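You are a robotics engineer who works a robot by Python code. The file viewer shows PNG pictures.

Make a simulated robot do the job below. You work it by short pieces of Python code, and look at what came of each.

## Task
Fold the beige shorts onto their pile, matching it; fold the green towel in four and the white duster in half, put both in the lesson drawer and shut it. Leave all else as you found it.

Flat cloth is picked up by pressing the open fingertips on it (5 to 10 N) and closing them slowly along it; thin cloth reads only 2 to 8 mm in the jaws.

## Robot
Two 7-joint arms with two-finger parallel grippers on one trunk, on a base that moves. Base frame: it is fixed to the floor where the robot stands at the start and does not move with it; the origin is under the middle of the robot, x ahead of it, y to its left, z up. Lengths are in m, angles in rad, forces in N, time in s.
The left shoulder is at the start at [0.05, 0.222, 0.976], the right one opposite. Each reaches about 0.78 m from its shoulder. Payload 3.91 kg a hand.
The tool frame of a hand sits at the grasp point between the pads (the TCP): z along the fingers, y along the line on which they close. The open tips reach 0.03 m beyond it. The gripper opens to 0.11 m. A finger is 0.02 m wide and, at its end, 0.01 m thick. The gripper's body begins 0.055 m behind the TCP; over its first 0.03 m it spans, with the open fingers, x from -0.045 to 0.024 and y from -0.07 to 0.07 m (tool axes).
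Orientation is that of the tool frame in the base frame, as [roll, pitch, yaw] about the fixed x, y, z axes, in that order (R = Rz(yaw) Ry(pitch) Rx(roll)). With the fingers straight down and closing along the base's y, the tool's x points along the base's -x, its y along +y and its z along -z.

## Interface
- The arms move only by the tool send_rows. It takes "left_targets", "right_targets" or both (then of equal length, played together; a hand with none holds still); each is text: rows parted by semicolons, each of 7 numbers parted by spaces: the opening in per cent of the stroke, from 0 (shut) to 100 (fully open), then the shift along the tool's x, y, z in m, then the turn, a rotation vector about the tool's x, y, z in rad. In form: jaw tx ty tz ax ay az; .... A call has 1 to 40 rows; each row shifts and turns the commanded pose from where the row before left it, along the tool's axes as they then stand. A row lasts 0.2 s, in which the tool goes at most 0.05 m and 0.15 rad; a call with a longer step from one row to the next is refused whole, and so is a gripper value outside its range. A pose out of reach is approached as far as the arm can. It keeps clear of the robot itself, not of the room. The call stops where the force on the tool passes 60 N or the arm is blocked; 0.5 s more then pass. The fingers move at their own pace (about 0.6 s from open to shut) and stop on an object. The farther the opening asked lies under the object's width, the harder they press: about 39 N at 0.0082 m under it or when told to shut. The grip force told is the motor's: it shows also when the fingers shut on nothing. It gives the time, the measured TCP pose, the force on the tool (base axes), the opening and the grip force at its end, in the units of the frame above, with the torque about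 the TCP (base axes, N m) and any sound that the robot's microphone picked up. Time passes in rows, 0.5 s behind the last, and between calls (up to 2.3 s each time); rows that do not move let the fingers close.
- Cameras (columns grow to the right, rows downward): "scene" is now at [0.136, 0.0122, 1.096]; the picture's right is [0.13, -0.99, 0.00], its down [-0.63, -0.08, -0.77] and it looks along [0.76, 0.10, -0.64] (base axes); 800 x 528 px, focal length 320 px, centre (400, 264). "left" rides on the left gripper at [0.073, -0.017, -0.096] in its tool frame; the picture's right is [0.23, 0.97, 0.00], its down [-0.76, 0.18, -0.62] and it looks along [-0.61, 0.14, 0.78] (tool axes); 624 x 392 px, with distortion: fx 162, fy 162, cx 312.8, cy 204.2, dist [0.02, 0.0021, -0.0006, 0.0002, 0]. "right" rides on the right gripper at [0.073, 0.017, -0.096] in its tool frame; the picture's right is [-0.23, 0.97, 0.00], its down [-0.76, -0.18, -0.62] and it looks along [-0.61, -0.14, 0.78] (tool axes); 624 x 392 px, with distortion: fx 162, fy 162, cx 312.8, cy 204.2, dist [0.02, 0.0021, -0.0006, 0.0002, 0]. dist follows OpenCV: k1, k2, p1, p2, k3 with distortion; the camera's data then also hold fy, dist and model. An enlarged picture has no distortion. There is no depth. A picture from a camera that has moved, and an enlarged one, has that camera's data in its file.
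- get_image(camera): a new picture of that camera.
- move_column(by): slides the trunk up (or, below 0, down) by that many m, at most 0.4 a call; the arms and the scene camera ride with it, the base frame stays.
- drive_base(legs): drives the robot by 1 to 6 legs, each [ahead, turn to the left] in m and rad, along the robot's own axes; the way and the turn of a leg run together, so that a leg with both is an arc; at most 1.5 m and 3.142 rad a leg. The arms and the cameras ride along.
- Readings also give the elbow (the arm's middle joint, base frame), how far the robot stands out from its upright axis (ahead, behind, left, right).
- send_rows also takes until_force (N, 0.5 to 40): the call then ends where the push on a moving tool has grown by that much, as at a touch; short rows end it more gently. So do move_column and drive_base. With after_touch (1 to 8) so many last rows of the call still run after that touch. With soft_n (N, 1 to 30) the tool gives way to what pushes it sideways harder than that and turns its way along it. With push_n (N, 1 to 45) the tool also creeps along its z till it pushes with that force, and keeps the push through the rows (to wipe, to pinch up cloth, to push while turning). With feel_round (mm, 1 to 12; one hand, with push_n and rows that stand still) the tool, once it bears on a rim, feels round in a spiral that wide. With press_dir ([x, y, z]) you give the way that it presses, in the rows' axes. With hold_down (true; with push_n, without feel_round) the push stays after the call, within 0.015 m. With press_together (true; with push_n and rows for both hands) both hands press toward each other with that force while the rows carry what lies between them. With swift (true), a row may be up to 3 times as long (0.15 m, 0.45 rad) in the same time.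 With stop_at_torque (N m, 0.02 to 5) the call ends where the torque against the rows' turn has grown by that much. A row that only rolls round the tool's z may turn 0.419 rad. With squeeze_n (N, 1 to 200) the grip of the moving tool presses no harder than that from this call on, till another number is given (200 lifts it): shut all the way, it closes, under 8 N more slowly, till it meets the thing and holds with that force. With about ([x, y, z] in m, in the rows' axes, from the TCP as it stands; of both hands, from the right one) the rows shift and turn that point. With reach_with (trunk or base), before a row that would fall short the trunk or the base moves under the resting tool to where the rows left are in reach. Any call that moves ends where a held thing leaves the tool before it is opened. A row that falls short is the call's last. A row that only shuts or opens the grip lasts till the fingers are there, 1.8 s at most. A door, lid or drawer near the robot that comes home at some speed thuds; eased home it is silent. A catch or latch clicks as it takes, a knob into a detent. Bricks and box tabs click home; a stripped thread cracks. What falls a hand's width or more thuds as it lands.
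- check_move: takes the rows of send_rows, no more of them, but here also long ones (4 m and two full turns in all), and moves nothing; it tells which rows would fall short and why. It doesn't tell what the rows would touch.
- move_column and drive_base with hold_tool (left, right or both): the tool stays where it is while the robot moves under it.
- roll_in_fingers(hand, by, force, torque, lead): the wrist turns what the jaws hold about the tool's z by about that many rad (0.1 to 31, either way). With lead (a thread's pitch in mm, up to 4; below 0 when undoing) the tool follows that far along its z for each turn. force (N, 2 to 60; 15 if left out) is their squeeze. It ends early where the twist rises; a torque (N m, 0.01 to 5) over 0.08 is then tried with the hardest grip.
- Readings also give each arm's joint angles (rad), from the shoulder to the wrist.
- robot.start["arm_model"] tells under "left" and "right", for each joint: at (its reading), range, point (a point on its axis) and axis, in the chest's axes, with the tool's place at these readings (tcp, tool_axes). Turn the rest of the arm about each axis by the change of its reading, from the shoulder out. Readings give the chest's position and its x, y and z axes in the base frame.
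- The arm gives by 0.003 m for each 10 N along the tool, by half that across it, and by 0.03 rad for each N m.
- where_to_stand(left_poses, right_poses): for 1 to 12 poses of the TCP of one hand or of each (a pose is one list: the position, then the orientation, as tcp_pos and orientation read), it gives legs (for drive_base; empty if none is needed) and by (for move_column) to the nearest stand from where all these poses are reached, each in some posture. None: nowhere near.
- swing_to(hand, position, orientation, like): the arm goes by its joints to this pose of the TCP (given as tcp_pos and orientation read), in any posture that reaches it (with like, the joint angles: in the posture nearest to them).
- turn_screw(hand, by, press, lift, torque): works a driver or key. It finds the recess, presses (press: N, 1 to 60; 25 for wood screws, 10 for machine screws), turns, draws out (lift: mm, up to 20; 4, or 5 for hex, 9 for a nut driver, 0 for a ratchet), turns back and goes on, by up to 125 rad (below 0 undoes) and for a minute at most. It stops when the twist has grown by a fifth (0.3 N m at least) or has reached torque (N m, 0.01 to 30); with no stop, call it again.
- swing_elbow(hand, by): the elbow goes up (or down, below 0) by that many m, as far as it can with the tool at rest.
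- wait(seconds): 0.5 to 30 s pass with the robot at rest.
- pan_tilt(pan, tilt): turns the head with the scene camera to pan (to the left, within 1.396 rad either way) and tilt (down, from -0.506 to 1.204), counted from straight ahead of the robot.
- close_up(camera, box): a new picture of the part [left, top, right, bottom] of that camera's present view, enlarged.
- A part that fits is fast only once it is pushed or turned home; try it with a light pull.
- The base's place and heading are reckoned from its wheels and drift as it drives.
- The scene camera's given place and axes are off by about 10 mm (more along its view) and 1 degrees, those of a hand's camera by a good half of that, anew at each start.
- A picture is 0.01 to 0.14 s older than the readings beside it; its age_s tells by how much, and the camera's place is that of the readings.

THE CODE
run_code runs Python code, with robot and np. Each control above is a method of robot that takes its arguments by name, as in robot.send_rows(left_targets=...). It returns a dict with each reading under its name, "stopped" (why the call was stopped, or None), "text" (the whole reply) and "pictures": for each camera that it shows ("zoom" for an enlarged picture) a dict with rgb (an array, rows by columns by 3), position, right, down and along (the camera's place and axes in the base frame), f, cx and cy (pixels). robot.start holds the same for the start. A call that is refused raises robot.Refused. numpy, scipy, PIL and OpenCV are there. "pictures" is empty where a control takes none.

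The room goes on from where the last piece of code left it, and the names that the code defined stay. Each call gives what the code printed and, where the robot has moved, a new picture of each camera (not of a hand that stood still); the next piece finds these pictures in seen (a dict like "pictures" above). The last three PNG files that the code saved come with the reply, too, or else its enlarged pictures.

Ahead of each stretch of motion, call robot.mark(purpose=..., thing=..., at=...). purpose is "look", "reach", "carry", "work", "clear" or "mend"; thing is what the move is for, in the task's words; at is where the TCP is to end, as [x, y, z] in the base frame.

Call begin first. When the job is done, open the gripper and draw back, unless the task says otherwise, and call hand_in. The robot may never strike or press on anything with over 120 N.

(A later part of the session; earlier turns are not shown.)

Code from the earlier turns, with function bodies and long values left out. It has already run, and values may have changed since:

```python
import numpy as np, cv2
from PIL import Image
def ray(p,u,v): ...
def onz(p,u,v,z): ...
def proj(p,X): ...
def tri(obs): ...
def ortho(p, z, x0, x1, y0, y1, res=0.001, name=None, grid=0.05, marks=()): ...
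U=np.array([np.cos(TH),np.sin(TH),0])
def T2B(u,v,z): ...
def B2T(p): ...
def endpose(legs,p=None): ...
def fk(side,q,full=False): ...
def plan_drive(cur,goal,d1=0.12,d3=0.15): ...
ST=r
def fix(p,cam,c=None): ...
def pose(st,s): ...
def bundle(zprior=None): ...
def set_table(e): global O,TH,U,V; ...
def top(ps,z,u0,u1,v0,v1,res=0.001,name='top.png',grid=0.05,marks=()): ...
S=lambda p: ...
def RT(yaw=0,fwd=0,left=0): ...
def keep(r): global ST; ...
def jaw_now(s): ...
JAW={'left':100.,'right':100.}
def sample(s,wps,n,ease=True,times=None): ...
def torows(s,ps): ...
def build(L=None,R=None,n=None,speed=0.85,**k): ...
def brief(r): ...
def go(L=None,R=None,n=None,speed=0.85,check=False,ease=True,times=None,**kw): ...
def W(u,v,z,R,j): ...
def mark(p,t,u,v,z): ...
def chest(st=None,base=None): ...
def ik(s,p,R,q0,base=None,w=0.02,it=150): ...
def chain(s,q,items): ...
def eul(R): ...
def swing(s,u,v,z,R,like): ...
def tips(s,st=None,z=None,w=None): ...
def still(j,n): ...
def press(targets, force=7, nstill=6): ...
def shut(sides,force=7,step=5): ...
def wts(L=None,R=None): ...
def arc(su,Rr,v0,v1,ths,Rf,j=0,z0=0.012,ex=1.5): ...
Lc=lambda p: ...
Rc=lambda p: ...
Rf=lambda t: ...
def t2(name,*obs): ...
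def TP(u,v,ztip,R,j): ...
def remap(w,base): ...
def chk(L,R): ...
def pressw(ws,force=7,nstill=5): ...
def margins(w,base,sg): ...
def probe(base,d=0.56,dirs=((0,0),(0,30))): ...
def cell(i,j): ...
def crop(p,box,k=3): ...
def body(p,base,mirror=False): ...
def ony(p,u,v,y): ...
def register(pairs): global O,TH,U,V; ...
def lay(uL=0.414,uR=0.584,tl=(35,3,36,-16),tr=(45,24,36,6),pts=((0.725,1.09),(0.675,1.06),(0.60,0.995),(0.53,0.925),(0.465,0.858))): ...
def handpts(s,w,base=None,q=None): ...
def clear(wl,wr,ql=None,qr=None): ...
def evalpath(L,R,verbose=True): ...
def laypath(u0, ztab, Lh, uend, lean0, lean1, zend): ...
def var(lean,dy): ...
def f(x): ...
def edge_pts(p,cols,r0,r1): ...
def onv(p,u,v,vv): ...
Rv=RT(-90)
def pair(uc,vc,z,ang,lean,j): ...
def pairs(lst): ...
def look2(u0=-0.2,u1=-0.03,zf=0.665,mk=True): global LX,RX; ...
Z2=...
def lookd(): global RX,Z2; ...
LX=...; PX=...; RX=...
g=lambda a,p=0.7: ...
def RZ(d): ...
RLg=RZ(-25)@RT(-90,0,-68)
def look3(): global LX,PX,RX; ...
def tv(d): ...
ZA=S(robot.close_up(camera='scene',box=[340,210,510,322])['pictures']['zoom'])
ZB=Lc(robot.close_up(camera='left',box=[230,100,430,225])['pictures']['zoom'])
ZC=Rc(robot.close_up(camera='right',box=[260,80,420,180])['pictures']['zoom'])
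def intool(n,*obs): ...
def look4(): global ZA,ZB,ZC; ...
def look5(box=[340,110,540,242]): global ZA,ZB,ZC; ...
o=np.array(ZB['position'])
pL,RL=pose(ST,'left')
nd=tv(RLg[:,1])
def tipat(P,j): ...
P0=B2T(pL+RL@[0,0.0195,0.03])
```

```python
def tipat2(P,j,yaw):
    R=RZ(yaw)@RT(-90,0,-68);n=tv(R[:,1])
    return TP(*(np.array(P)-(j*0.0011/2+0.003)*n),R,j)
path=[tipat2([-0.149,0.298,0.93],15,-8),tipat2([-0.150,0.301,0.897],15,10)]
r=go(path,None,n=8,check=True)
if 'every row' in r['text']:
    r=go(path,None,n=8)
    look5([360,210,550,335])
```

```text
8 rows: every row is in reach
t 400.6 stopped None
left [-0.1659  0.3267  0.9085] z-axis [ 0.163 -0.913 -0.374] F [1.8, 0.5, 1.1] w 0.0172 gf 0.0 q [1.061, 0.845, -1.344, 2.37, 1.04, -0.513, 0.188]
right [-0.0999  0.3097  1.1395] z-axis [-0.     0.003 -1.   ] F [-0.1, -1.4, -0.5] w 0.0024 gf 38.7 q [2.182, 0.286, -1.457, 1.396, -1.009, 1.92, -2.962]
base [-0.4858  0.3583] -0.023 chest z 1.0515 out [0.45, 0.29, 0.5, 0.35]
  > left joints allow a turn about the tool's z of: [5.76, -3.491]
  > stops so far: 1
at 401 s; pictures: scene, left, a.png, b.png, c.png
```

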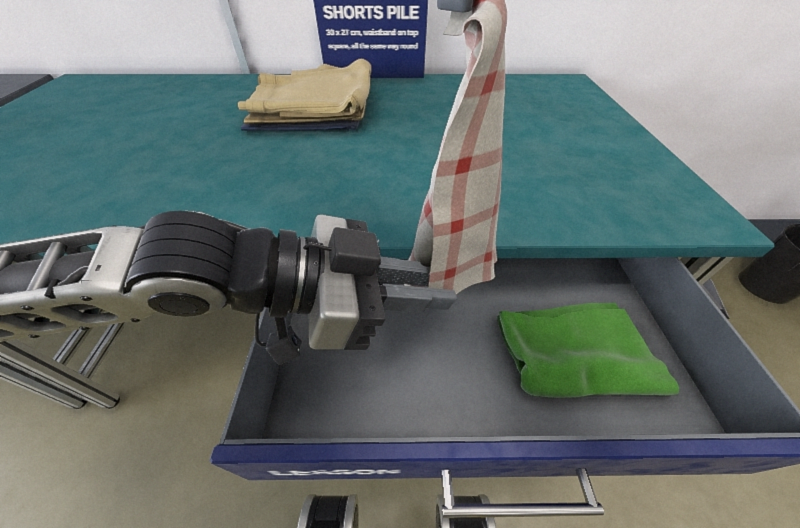

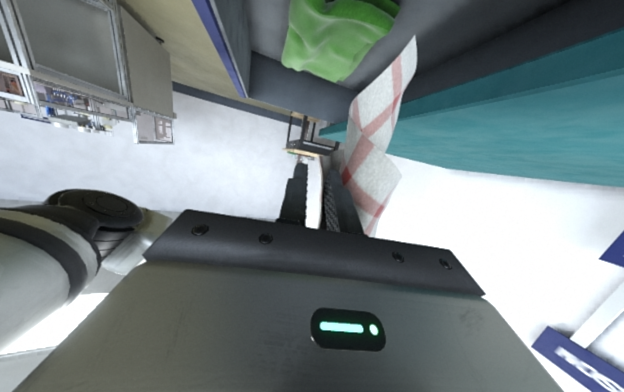

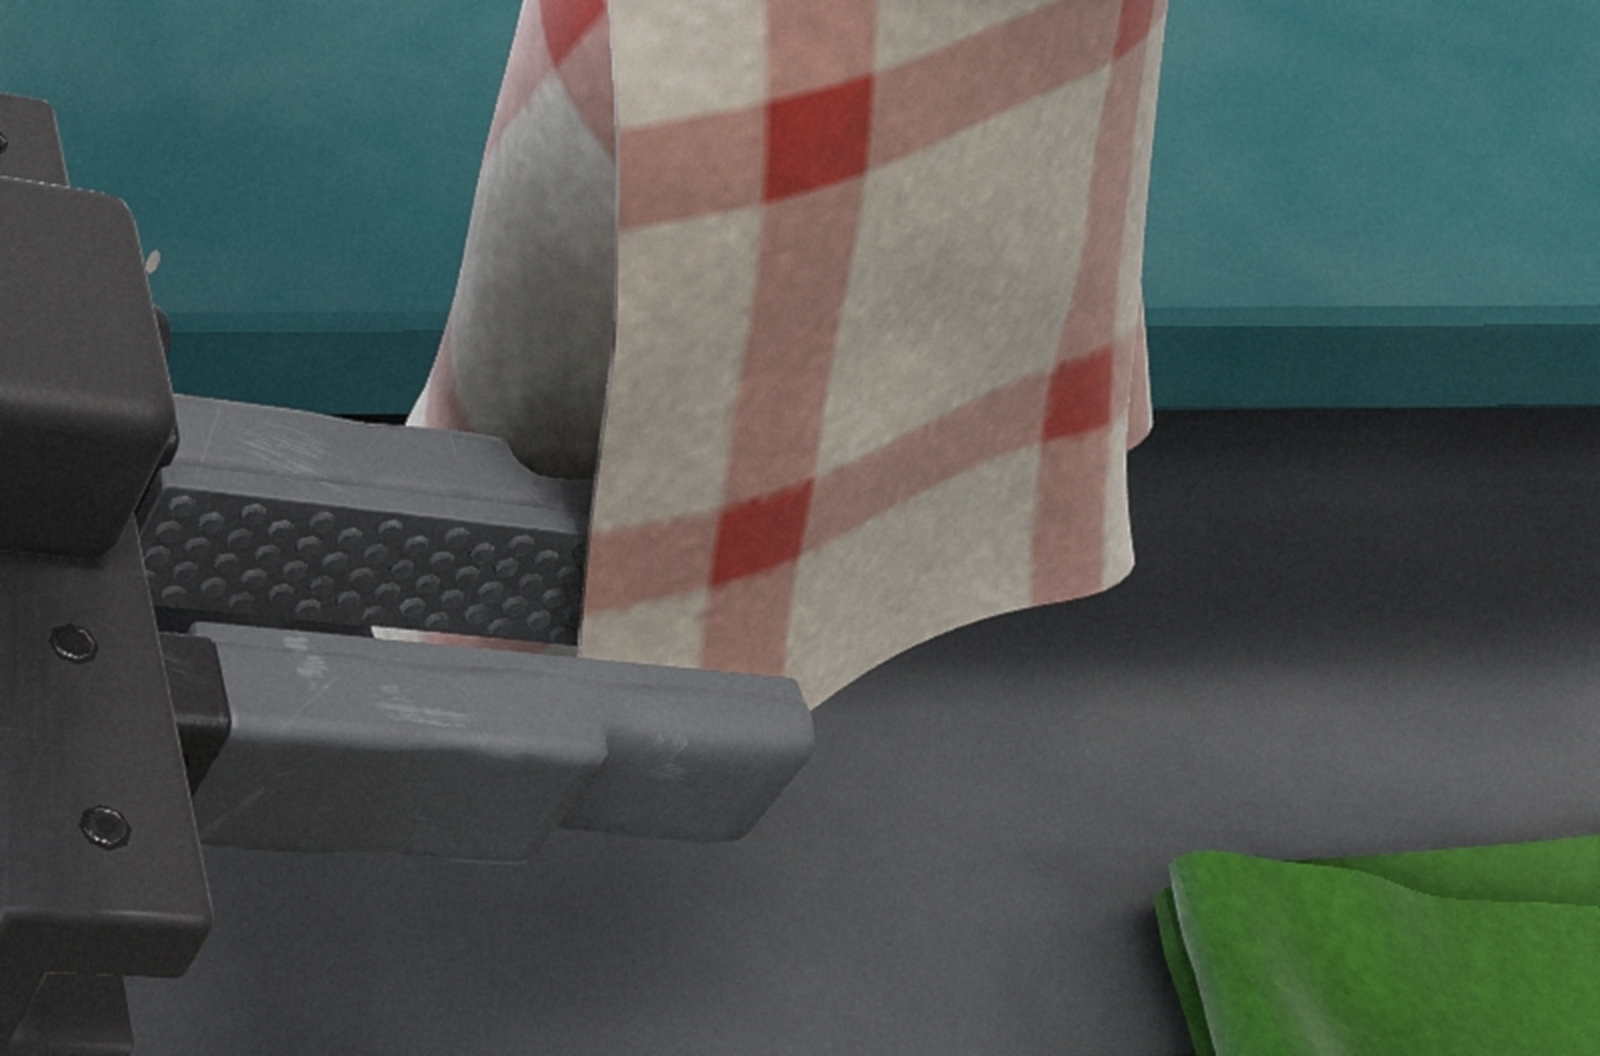

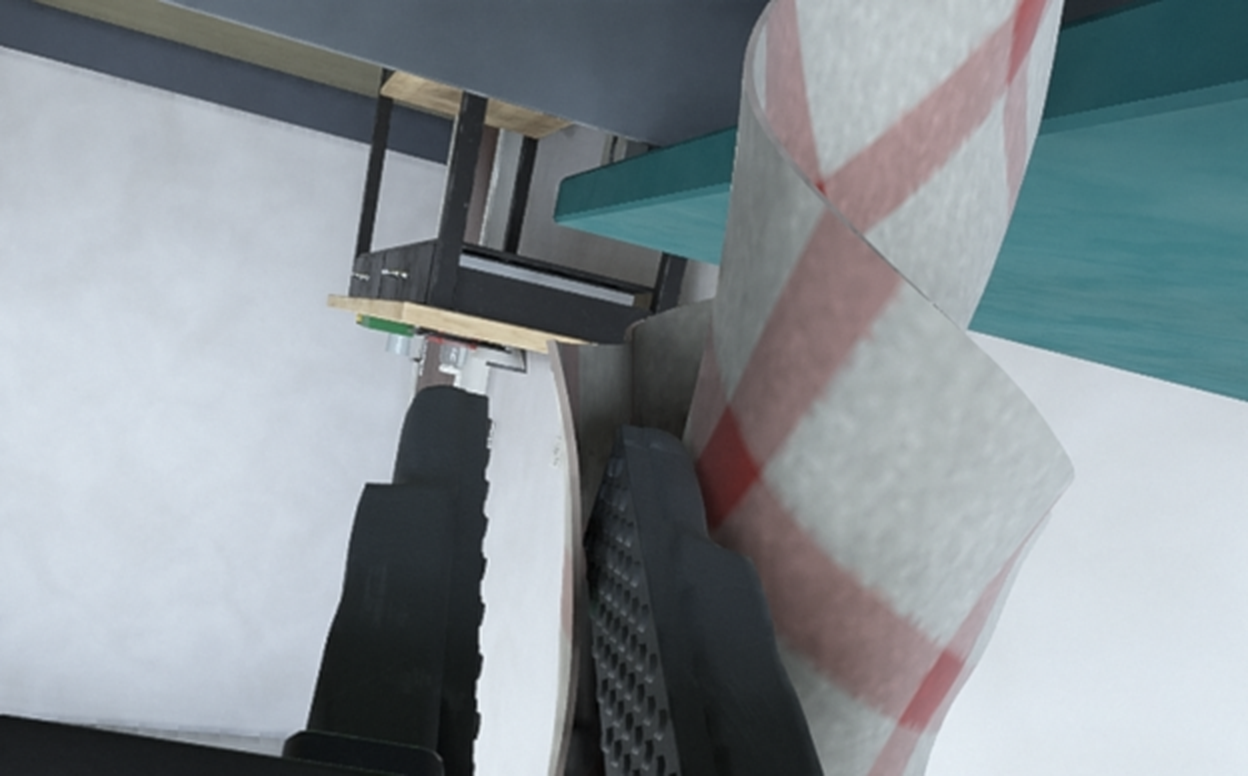

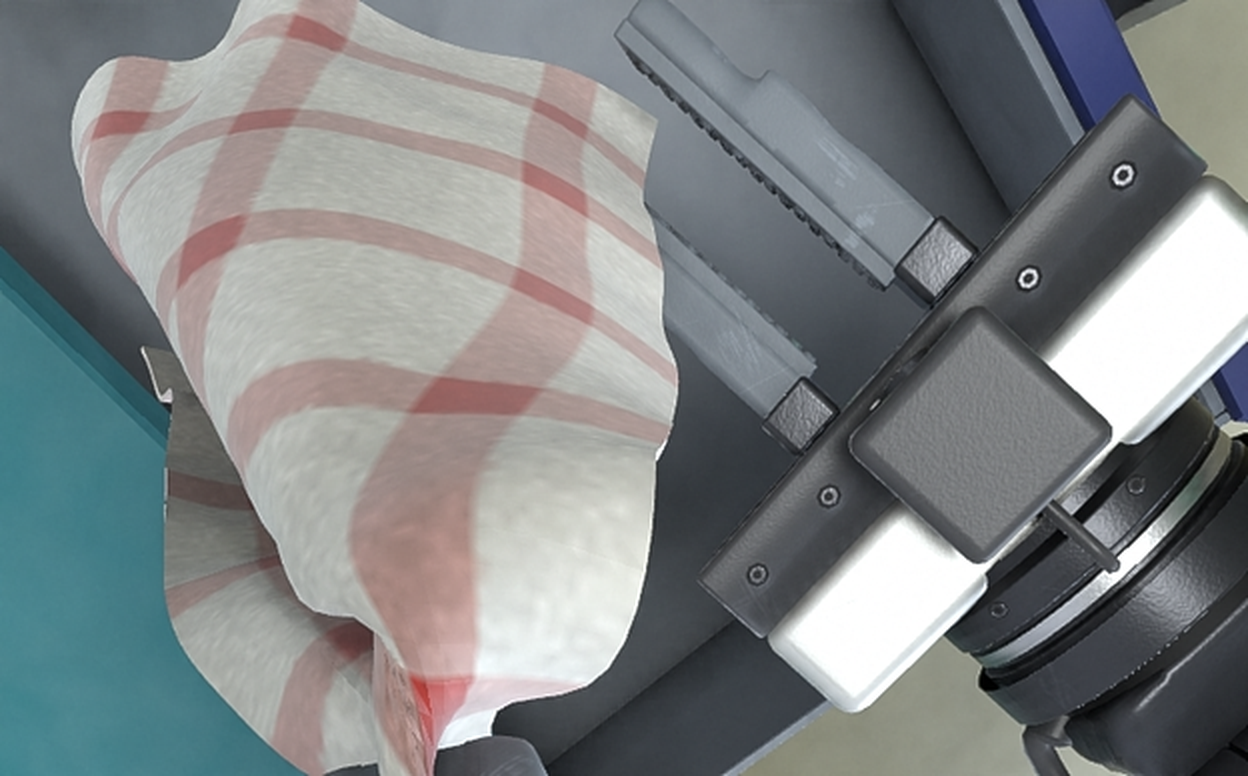

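```python
pL,RL=pose(ST,'left')
intool('B',(ZB,548/2,341/2),(ZC,657/2,120/2))
r=keep(robot.send_rows(left_targets='8 0 0.003 0.001 0 0 0; 0 0 0.003 0 0 0 0; 0 0 0 0 0 0 0; 0 0 0 0 0 0 0'));JAW['left']=0;brief(r)
look5([360,210,550,335])
```

```text
B [ 0.0247 -0.0036  0.0188] [-0.1679  0.318   0.8785] 9.3
t 401.7 stopped None
left [-0.1593  0.3264  0.9078] z-axis [ 0.163 -0.912 -0.376] F [1.3, 1.3, -0.3] w 0.0019 gf 39.1 q [1.075, 0.841, -1.353, 2.346, 1.077, -0.501, 0.155]
right [-0.1001  0.3099  1.1395] z-axis [-0.     0.003 -1.   ] F [0.0, -1.4, -0.5] w 0.0024 gf 39.0 q [2.182, 0.284, -1.457, 1.398, -1.009, 1.92, -2.962]
base [-0.4858  0.3583] -0.023 chest z 1.0516 out [0.45, 0.29, 0.5, 0.35]
  > left joints allow a turn about the tool's z of: [5.76, -3.491]
  > stops so far: 1
at 403 s; pictures: scene, left, a.png, b.png, c.png
```

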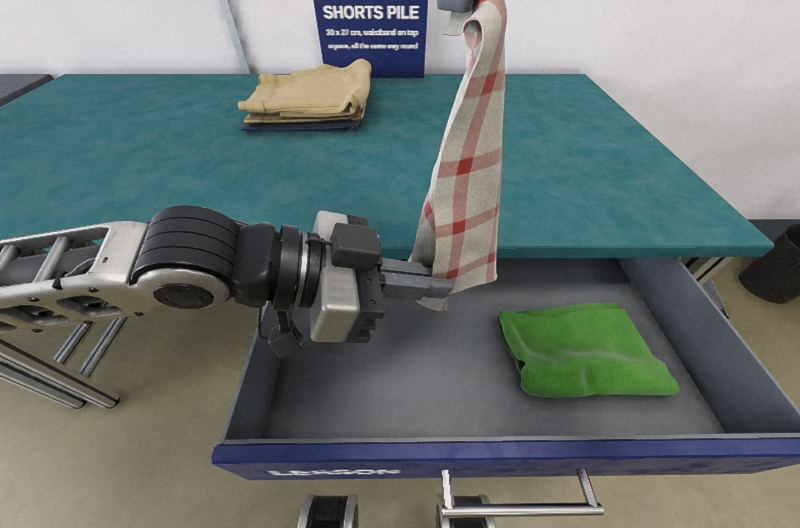

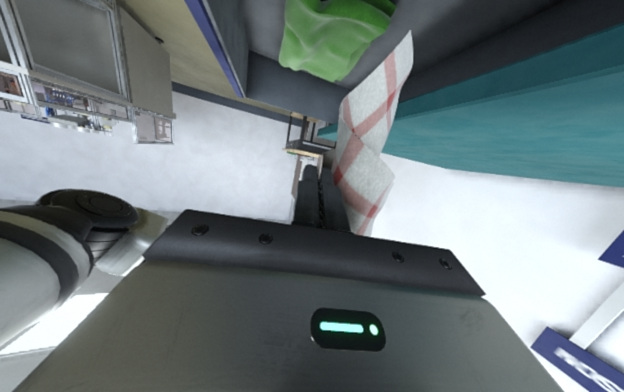

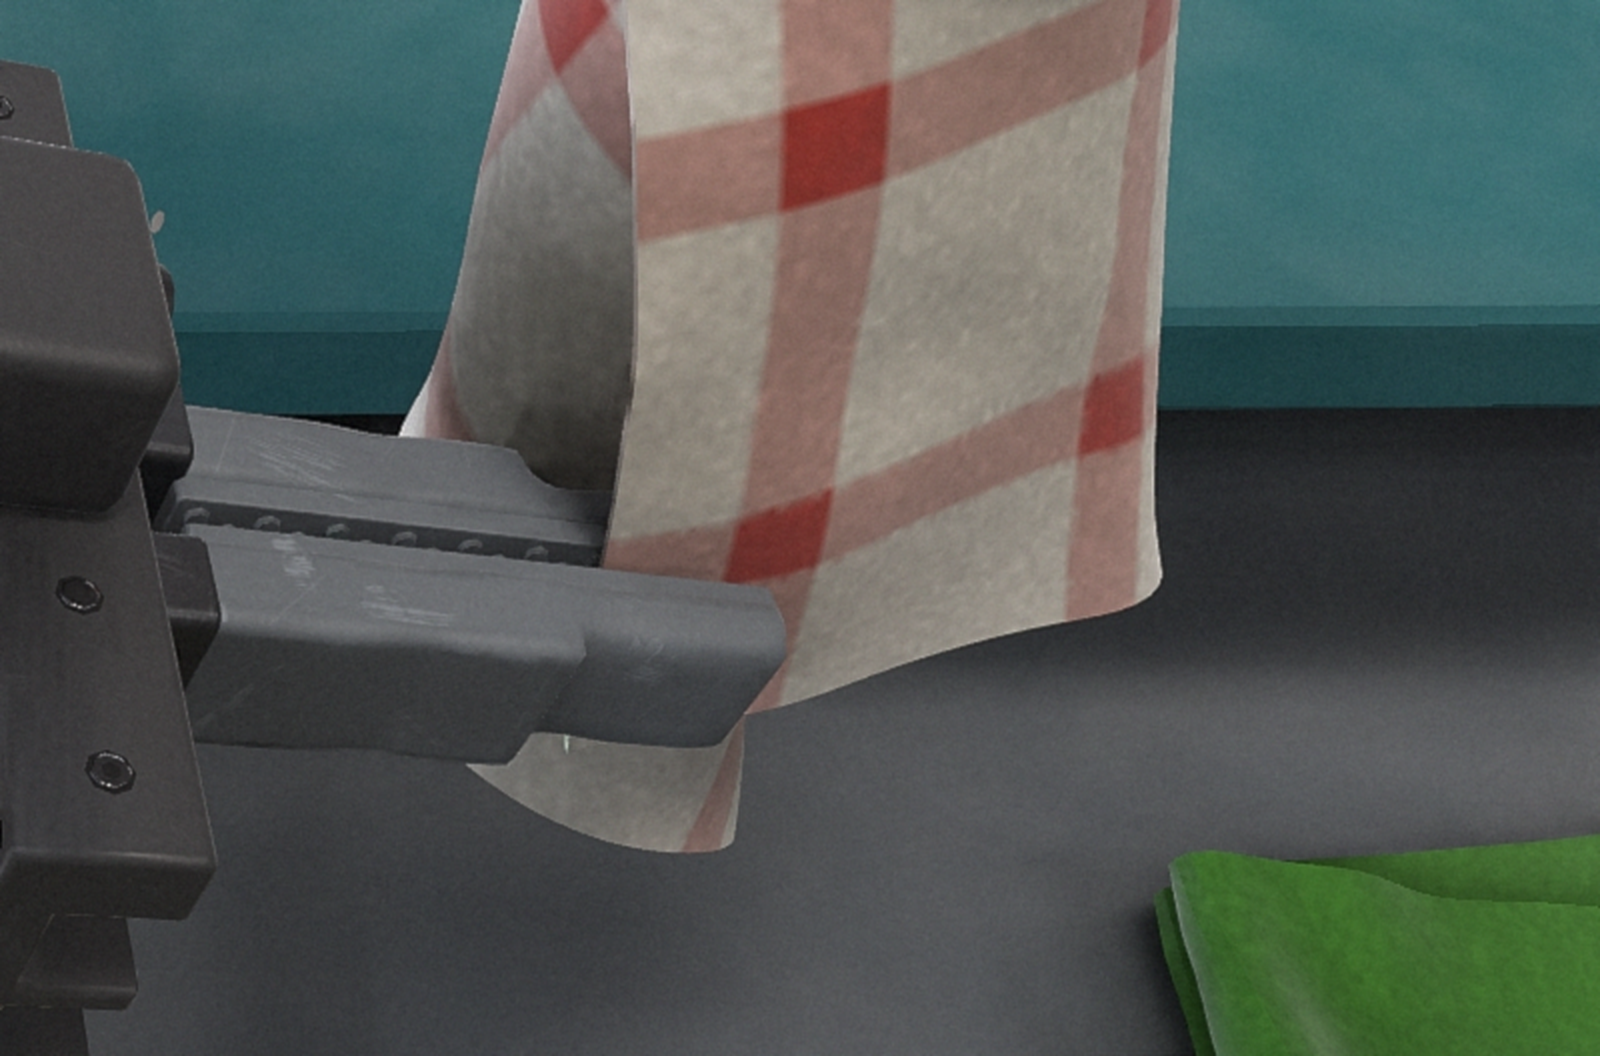

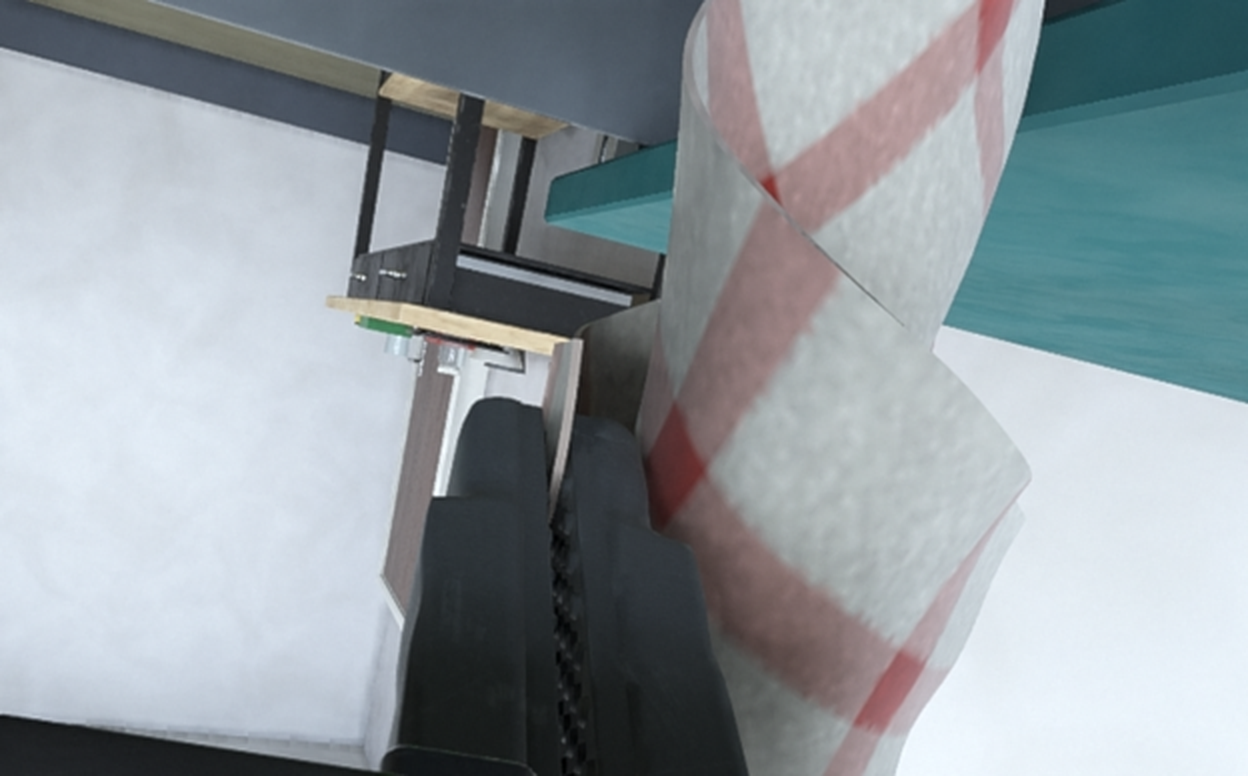

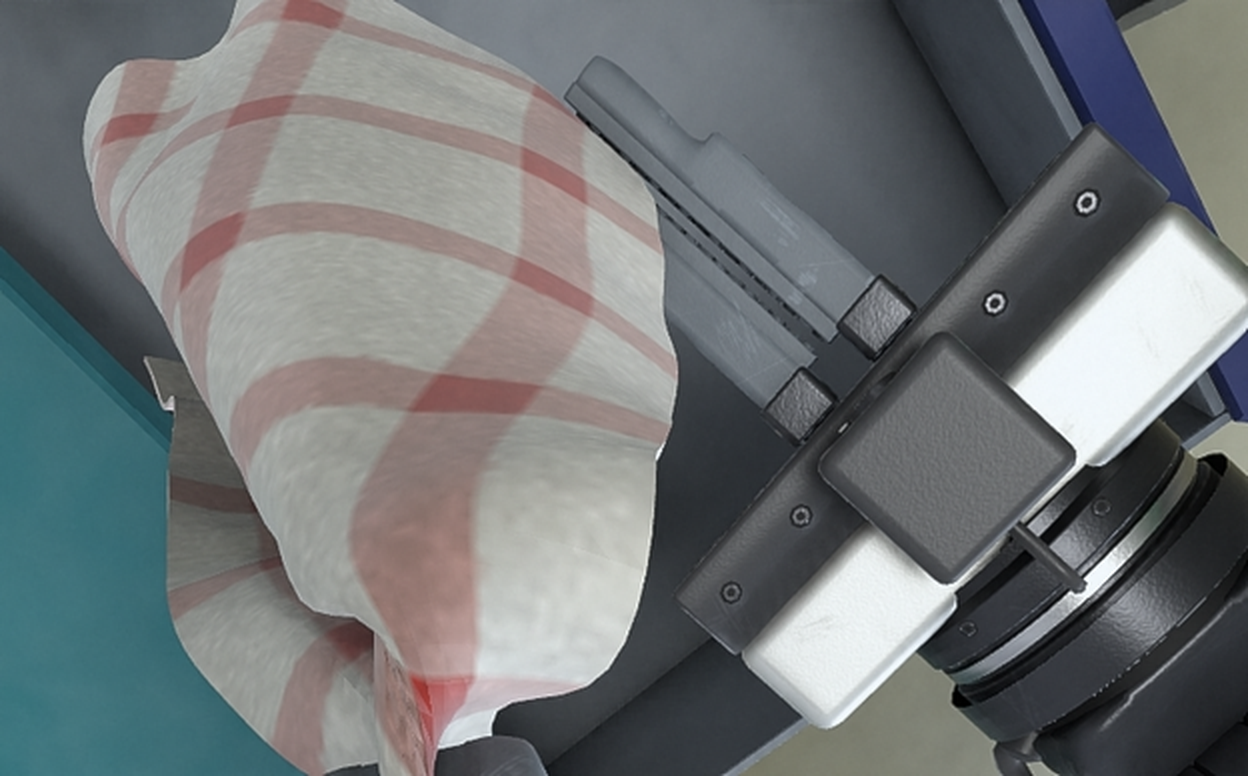

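```python
mark('mend','white duster',-0.09,0.226,0.96)
Lp=[TP(-0.14,0.37,0.915,RZ(5)@RT(-90,0,-50),0),TP(-0.115,0.43,0.945,RT(-90,0,-22),0),TP(-0.09,0.470,0.965,RT(-90,0,5),0)]
Rp=[TP(-0.10,0.285,1.075,RT(10),0),TP(-0.095,0.25,1.01,RT(-40),0),TP(-0.09,0.226,0.93,Rv,0)]
tt=[1,2,3]
rows,ps,m=build(Lp,Rp,22,times=tt)
print([round(float(np.linalg.norm(a[0]+0.03*a[1][:,2]-b[0]-0.03*b[1][:,2])),3) for a,b in zip(ps['left'],ps['right'])])
r=go(Lp,Rp,check=True,times=tt,n=22)
if 'every row' in r['text']:
    r=go(Lp,Rp,times=tt,n=22);look3()
```

```text
[0.217, 0.214, 0.21, 0.206, 0.201, 0.196, 0.191, 0.187, 0.184, 0.182, 0.18, 0.181, 0.184, 0.189, 0.195, 0.202, 0.209, 0.217, 0.224, 0.231, 0.237, 0.242, 0.246]
23 rows: every row is in reach
t 408.2 stopped None
left [-0.0895  0.4678  0.9949] z-axis [-0.     0.082 -0.997] F [1.2, -1.3, -1.1] w 0.0019 gf 39.2 q [1.899, 0.585, -1.522, 1.833, 1.874, -1.798, -0.276]
right [-0.0895  0.2257  0.9606] z-axis [-0.    -0.005 -1.   ] F [0.3, 0.0, 0.9] w 0.0024 gf 38.9 q [2.276, 0.553, -2.098, 1.88, -1.033, 1.321, -0.499]
base [-0.4859  0.3583] -0.023 chest z 1.0512 out [0.46, 0.29, 0.43, 0.43]
  > left joints allow a turn about the tool's z of: [2.793, -3.665]
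  > right joints allow a turn about the tool's z of: [3.84, -2.618]
  > stops so far: 1
at 410 s; pictures: scene, right, left, a.png, b.png, c.png
```

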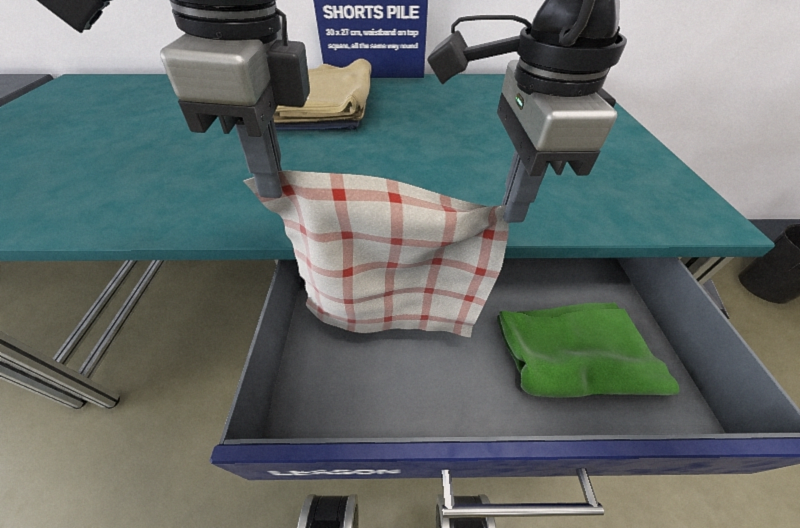

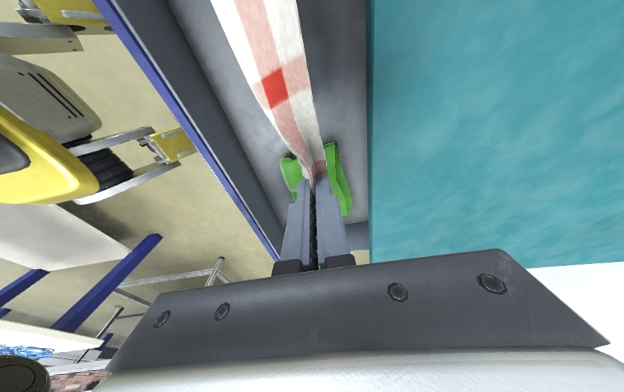

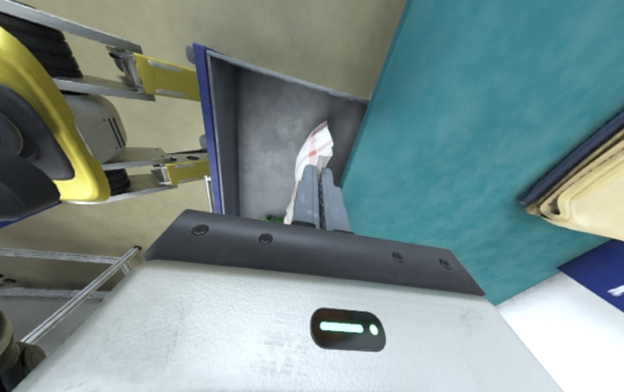

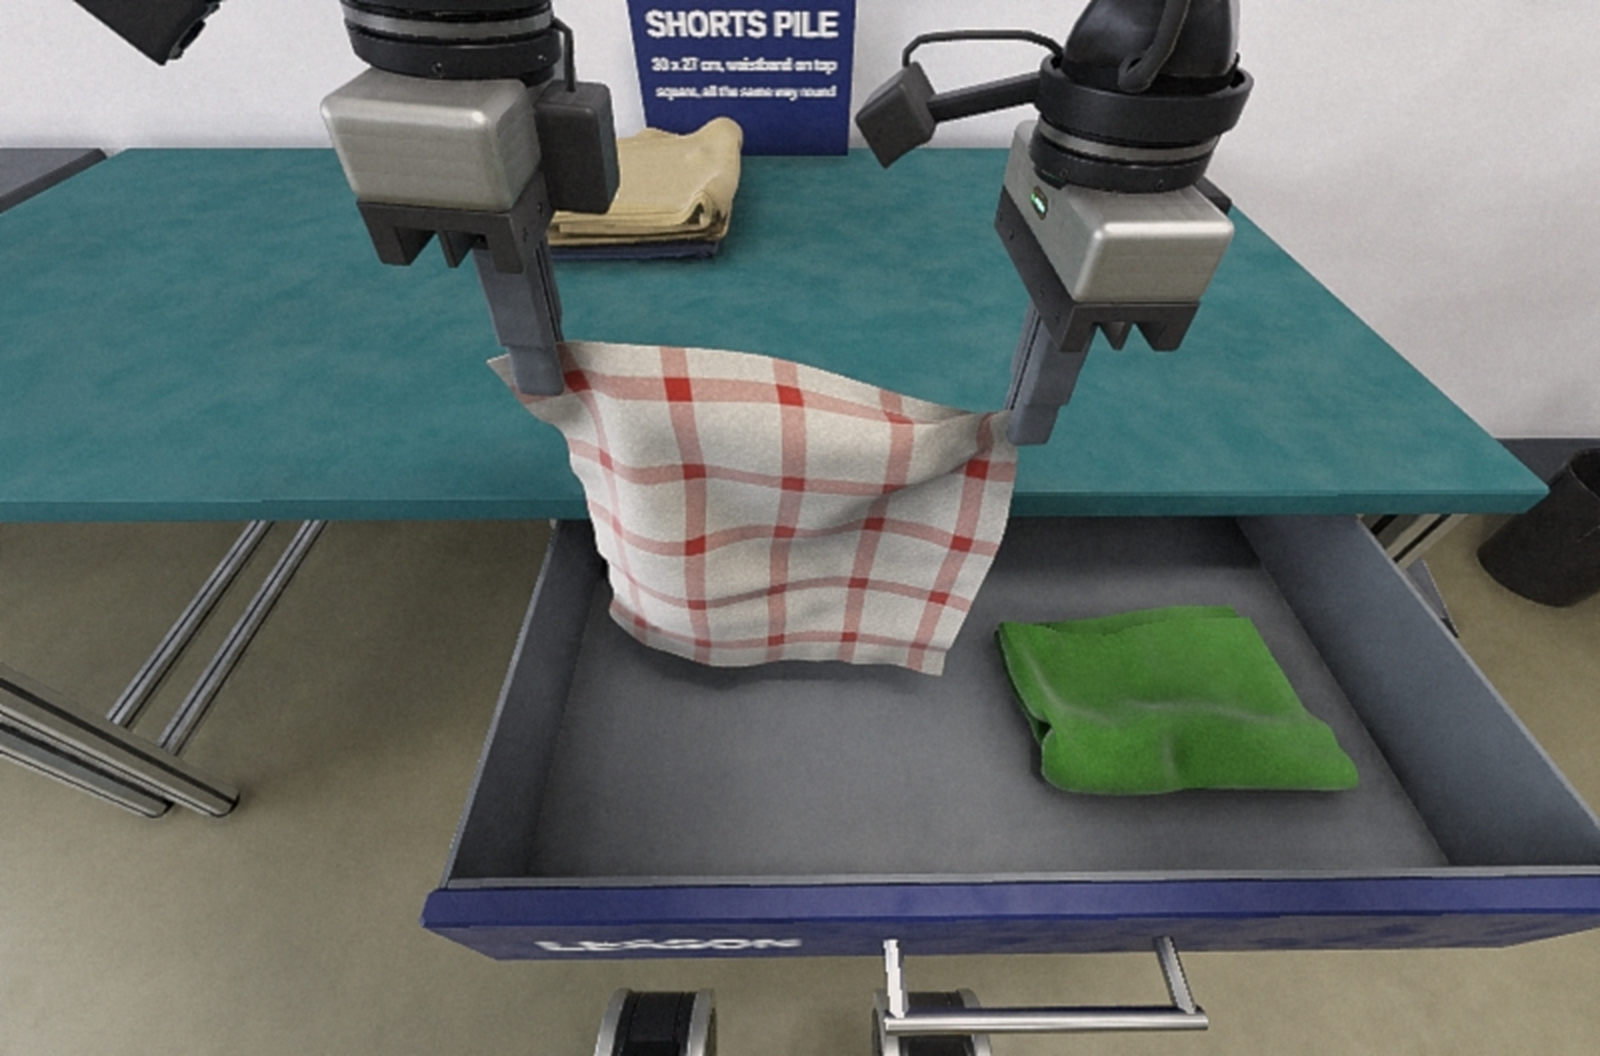

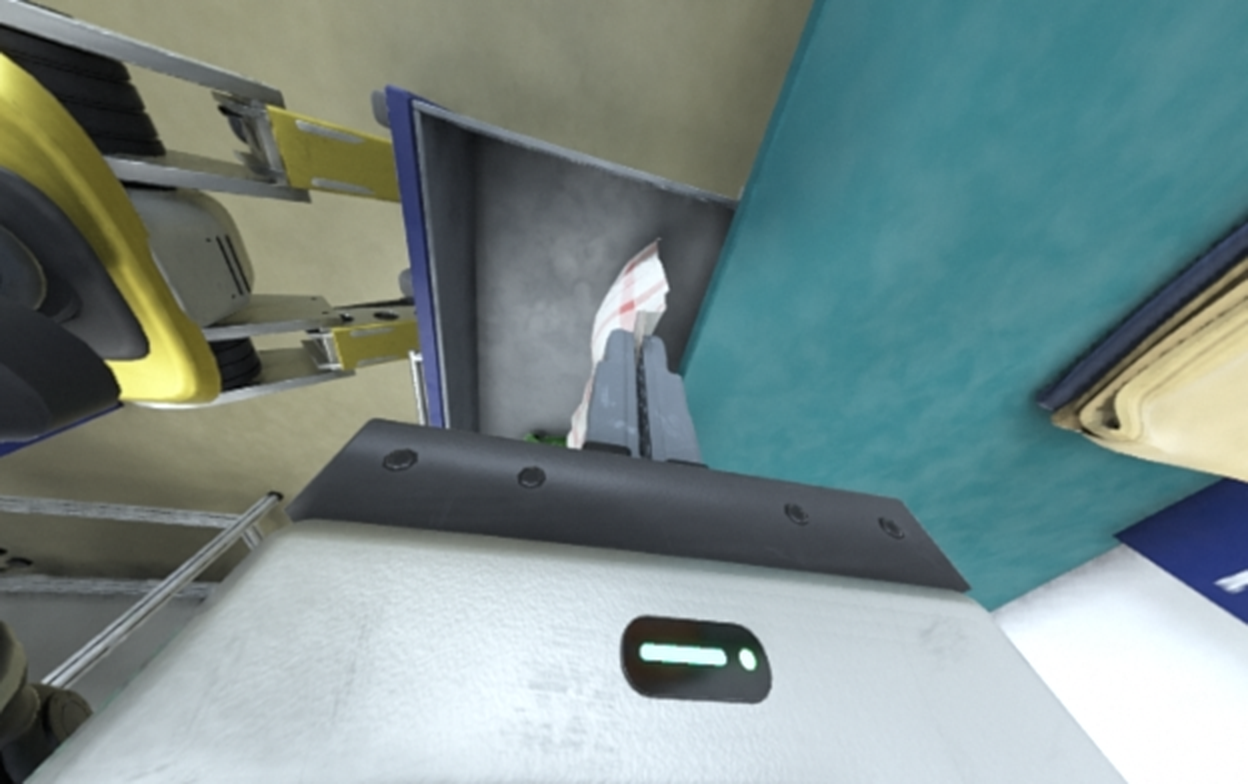

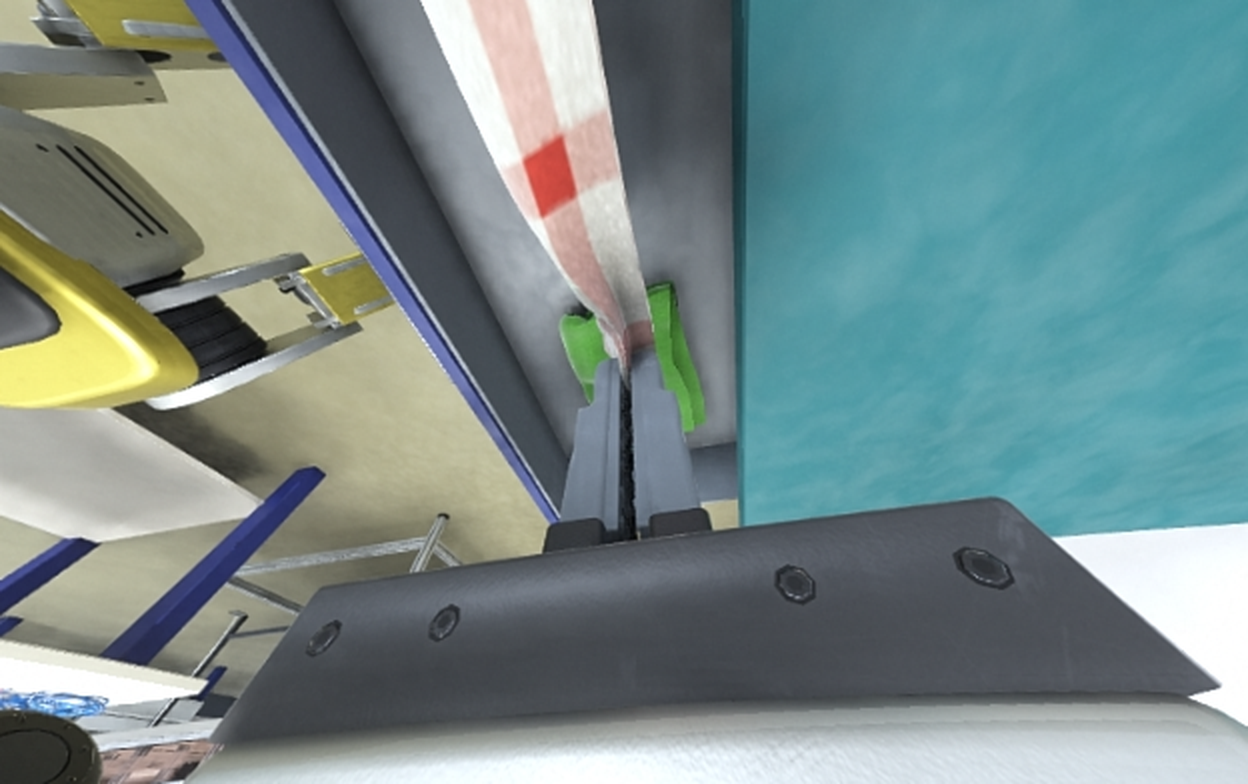

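```python
ZA=S(robot.close_up(camera='scene',box=[230,160,530,358])['pictures']['zoom'])
Image.fromarray(ZA['rgb']).resize((1600,1056),Image.LANCZOS).save('a.png')
ZB=Lc(robot.close_up(camera='left',box=[250,100,390,188])['pictures']['zoom'])
Image.fromarray(ZB['rgb']).resize((1248,776),Image.LANCZOS).save('b.png')
def onu(p,px,py,u):
    d=ray(p,px,py);o=np.array(p['position']);return B2T(o+d*(u-B2T(o)[0])/(d@U))
for n,px,py in [('D',941,675),('mid',790,660),('C',610,610)]:
    print(n,[np.round(onu(PX,px/2,py/2,u),3) for u in (-0.11,-0.095,-0.08,-0.06)])
```

```text
D [array([-0.11 ,  0.234,  0.703]), array([-0.095,  0.227,  0.675]), array([-0.08 ,  0.22 ,  0.647]), array([-0.06 ,  0.21 ,  0.609])]
mid [array([-0.11 ,  0.353,  0.729]), array([-0.095,  0.353,  0.702]), array([-0.08 ,  0.354,  0.676]), array([-0.06 ,  0.354,  0.641])]
C [array([-0.11 ,  0.474,  0.798]), array([-0.095,  0.482,  0.776]), array([-0.08 ,  0.489,  0.754]), array([-0.06 ,  0.499,  0.724])]
at 410 s; pictures: a.png, b.png
```

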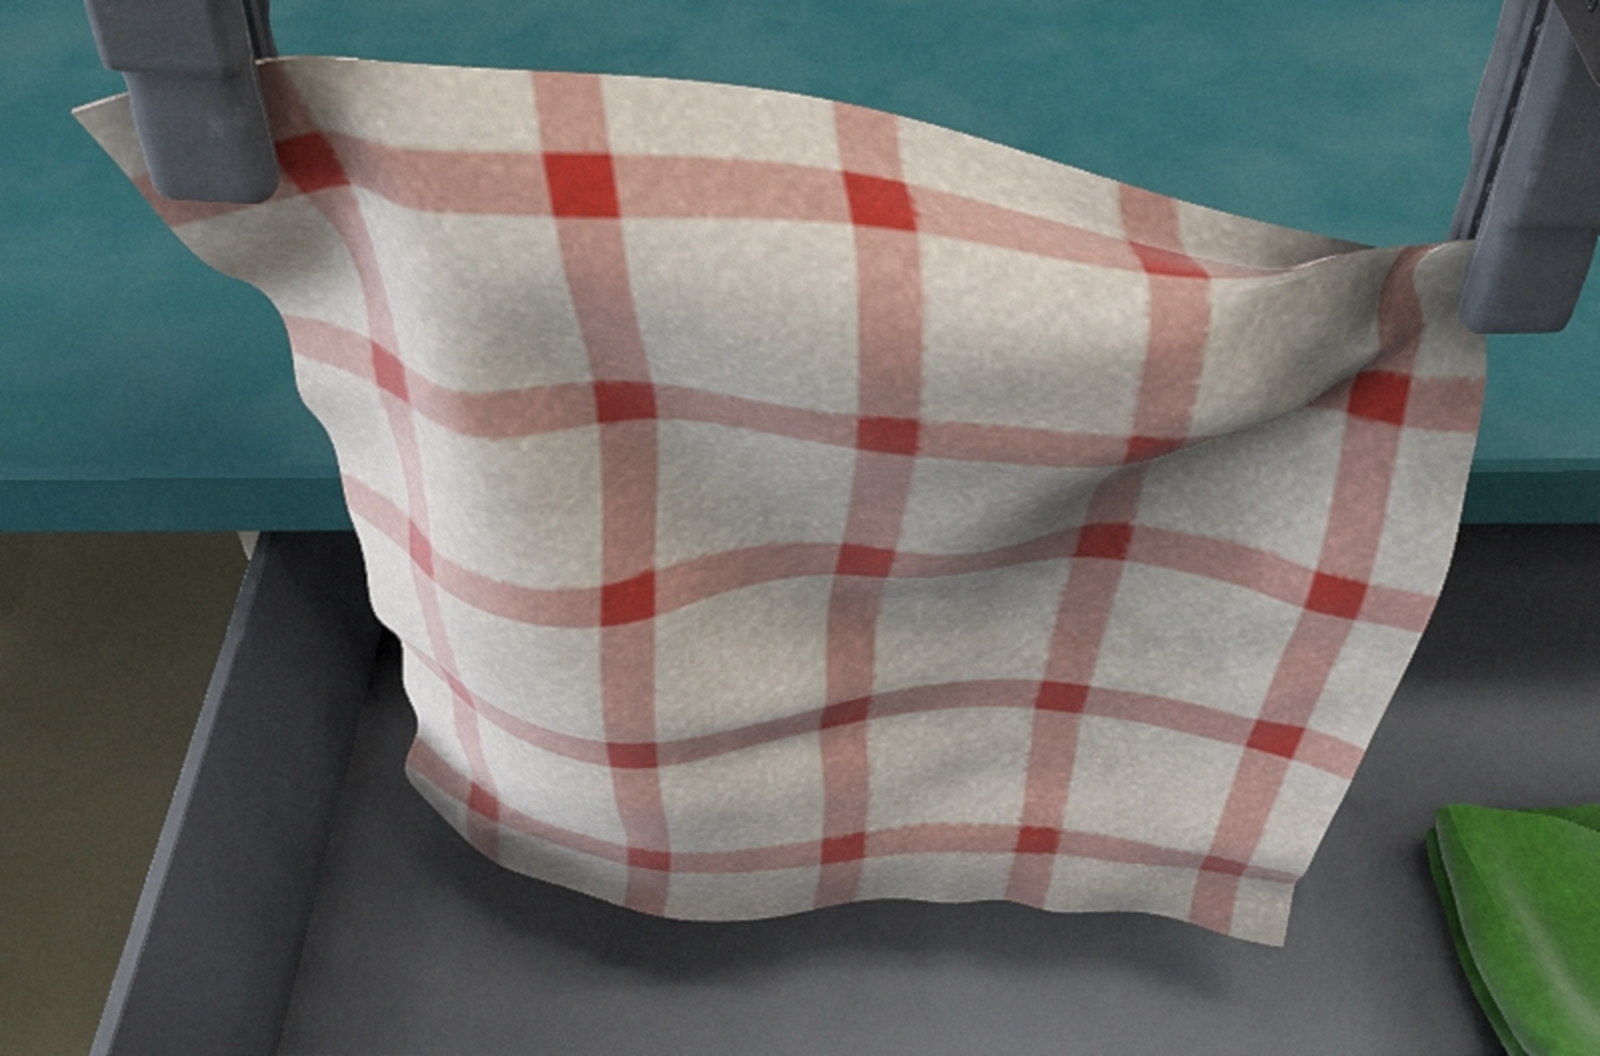

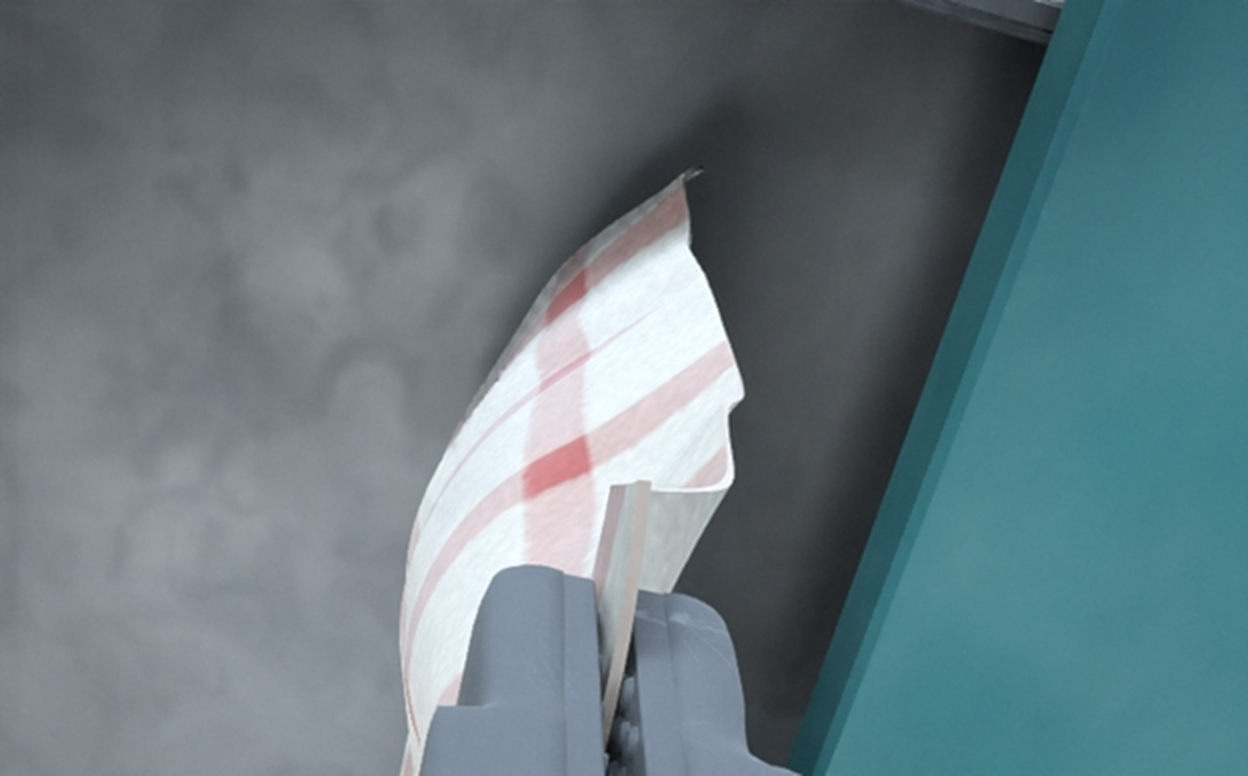

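```python
ZF=0.662;lL,lR=0.249,0.215
RLl=RT(-90,0,18)
prof=[(-0.066,0.018),(-0.068,-0.003),(-0.105,-0.03),(-0.165,-0.085),(-0.224,-0.135)]
Lp=[TP(u,0.472,ZF+lL+d,RLl if i else RT(-90,0,14),0) for i,(u,d) in enumerate(prof)]
Rp=[TP(u,0.226,ZF+lR+d,Rv,0) for u,d in prof]
tt=[1.3,2.1,3.4,5.2,7.0]
mark('mend','white duster',-0.224,0.226,0.772)
r=go(Lp,Rp,check=True,times=tt,n=16)
def lookf(box=[270,290,530,462]):
    global RX,LX,Z2
    RX=Rc(robot.get_image(camera='right')['pictures']['right']);LX=Lc(robot.get_image(camera='left')['pictures']['left'])
    a=top(LX,0.664,-0.26,-0.02,0.38,0.55,res=0.0004,name=None,grid=0.02);b=top(RX,0.664,-0.26,-0.02,0.17,0.36,res=0.0004,name=None,grid=0.02)
    Image.fromarray(g(np.hstack([a,b]),0.75)).save('a.png')
    Z2=S(robot.close_up(camera='scene',box=box)['pictures']['zoom'])
    im=top([Z2],0.664,-0.27,-0.03,0.17,0.54,res=0.0003,name=None,grid=0.02)
    Image.fromarray(g(im)).save('b.png')
if 'every row' in r['text']:
    r=go(Lp,Rp,times=tt,n=16);lookf()
```

```text
16 rows: every row is in reach
t 413.3 stopped None
left [-0.224   0.4634  0.8045] z-axis [ 0.001  0.307 -0.952] F [0.8, -3.0, -2.3] w 0.0019 gf 38.9 q [1.7, 0.386, -1.948, 2.29, 1.55, -1.541, 0.337]
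right [-0.2236  0.226   0.7722] z-axis [ 0.     0.002 -1.   ] F [1.0, -0.1, 0.2] w 0.0024 gf 38.8 q [1.848, 0.578, -2.244, 2.389, -1.798, 1.049, 0.192]
base [-0.4858  0.3583] -0.023 chest z 1.0508 out [0.39, 0.29, 0.38, 0.44]
  > left joints allow a turn about the tool's z of: [3.316, -2.618]
  > right joints allow a turn about the tool's z of: [2.967, -3.316]
  > stops so far: 1
at 413 s; pictures: scene, right, left, a.png, b.png
```

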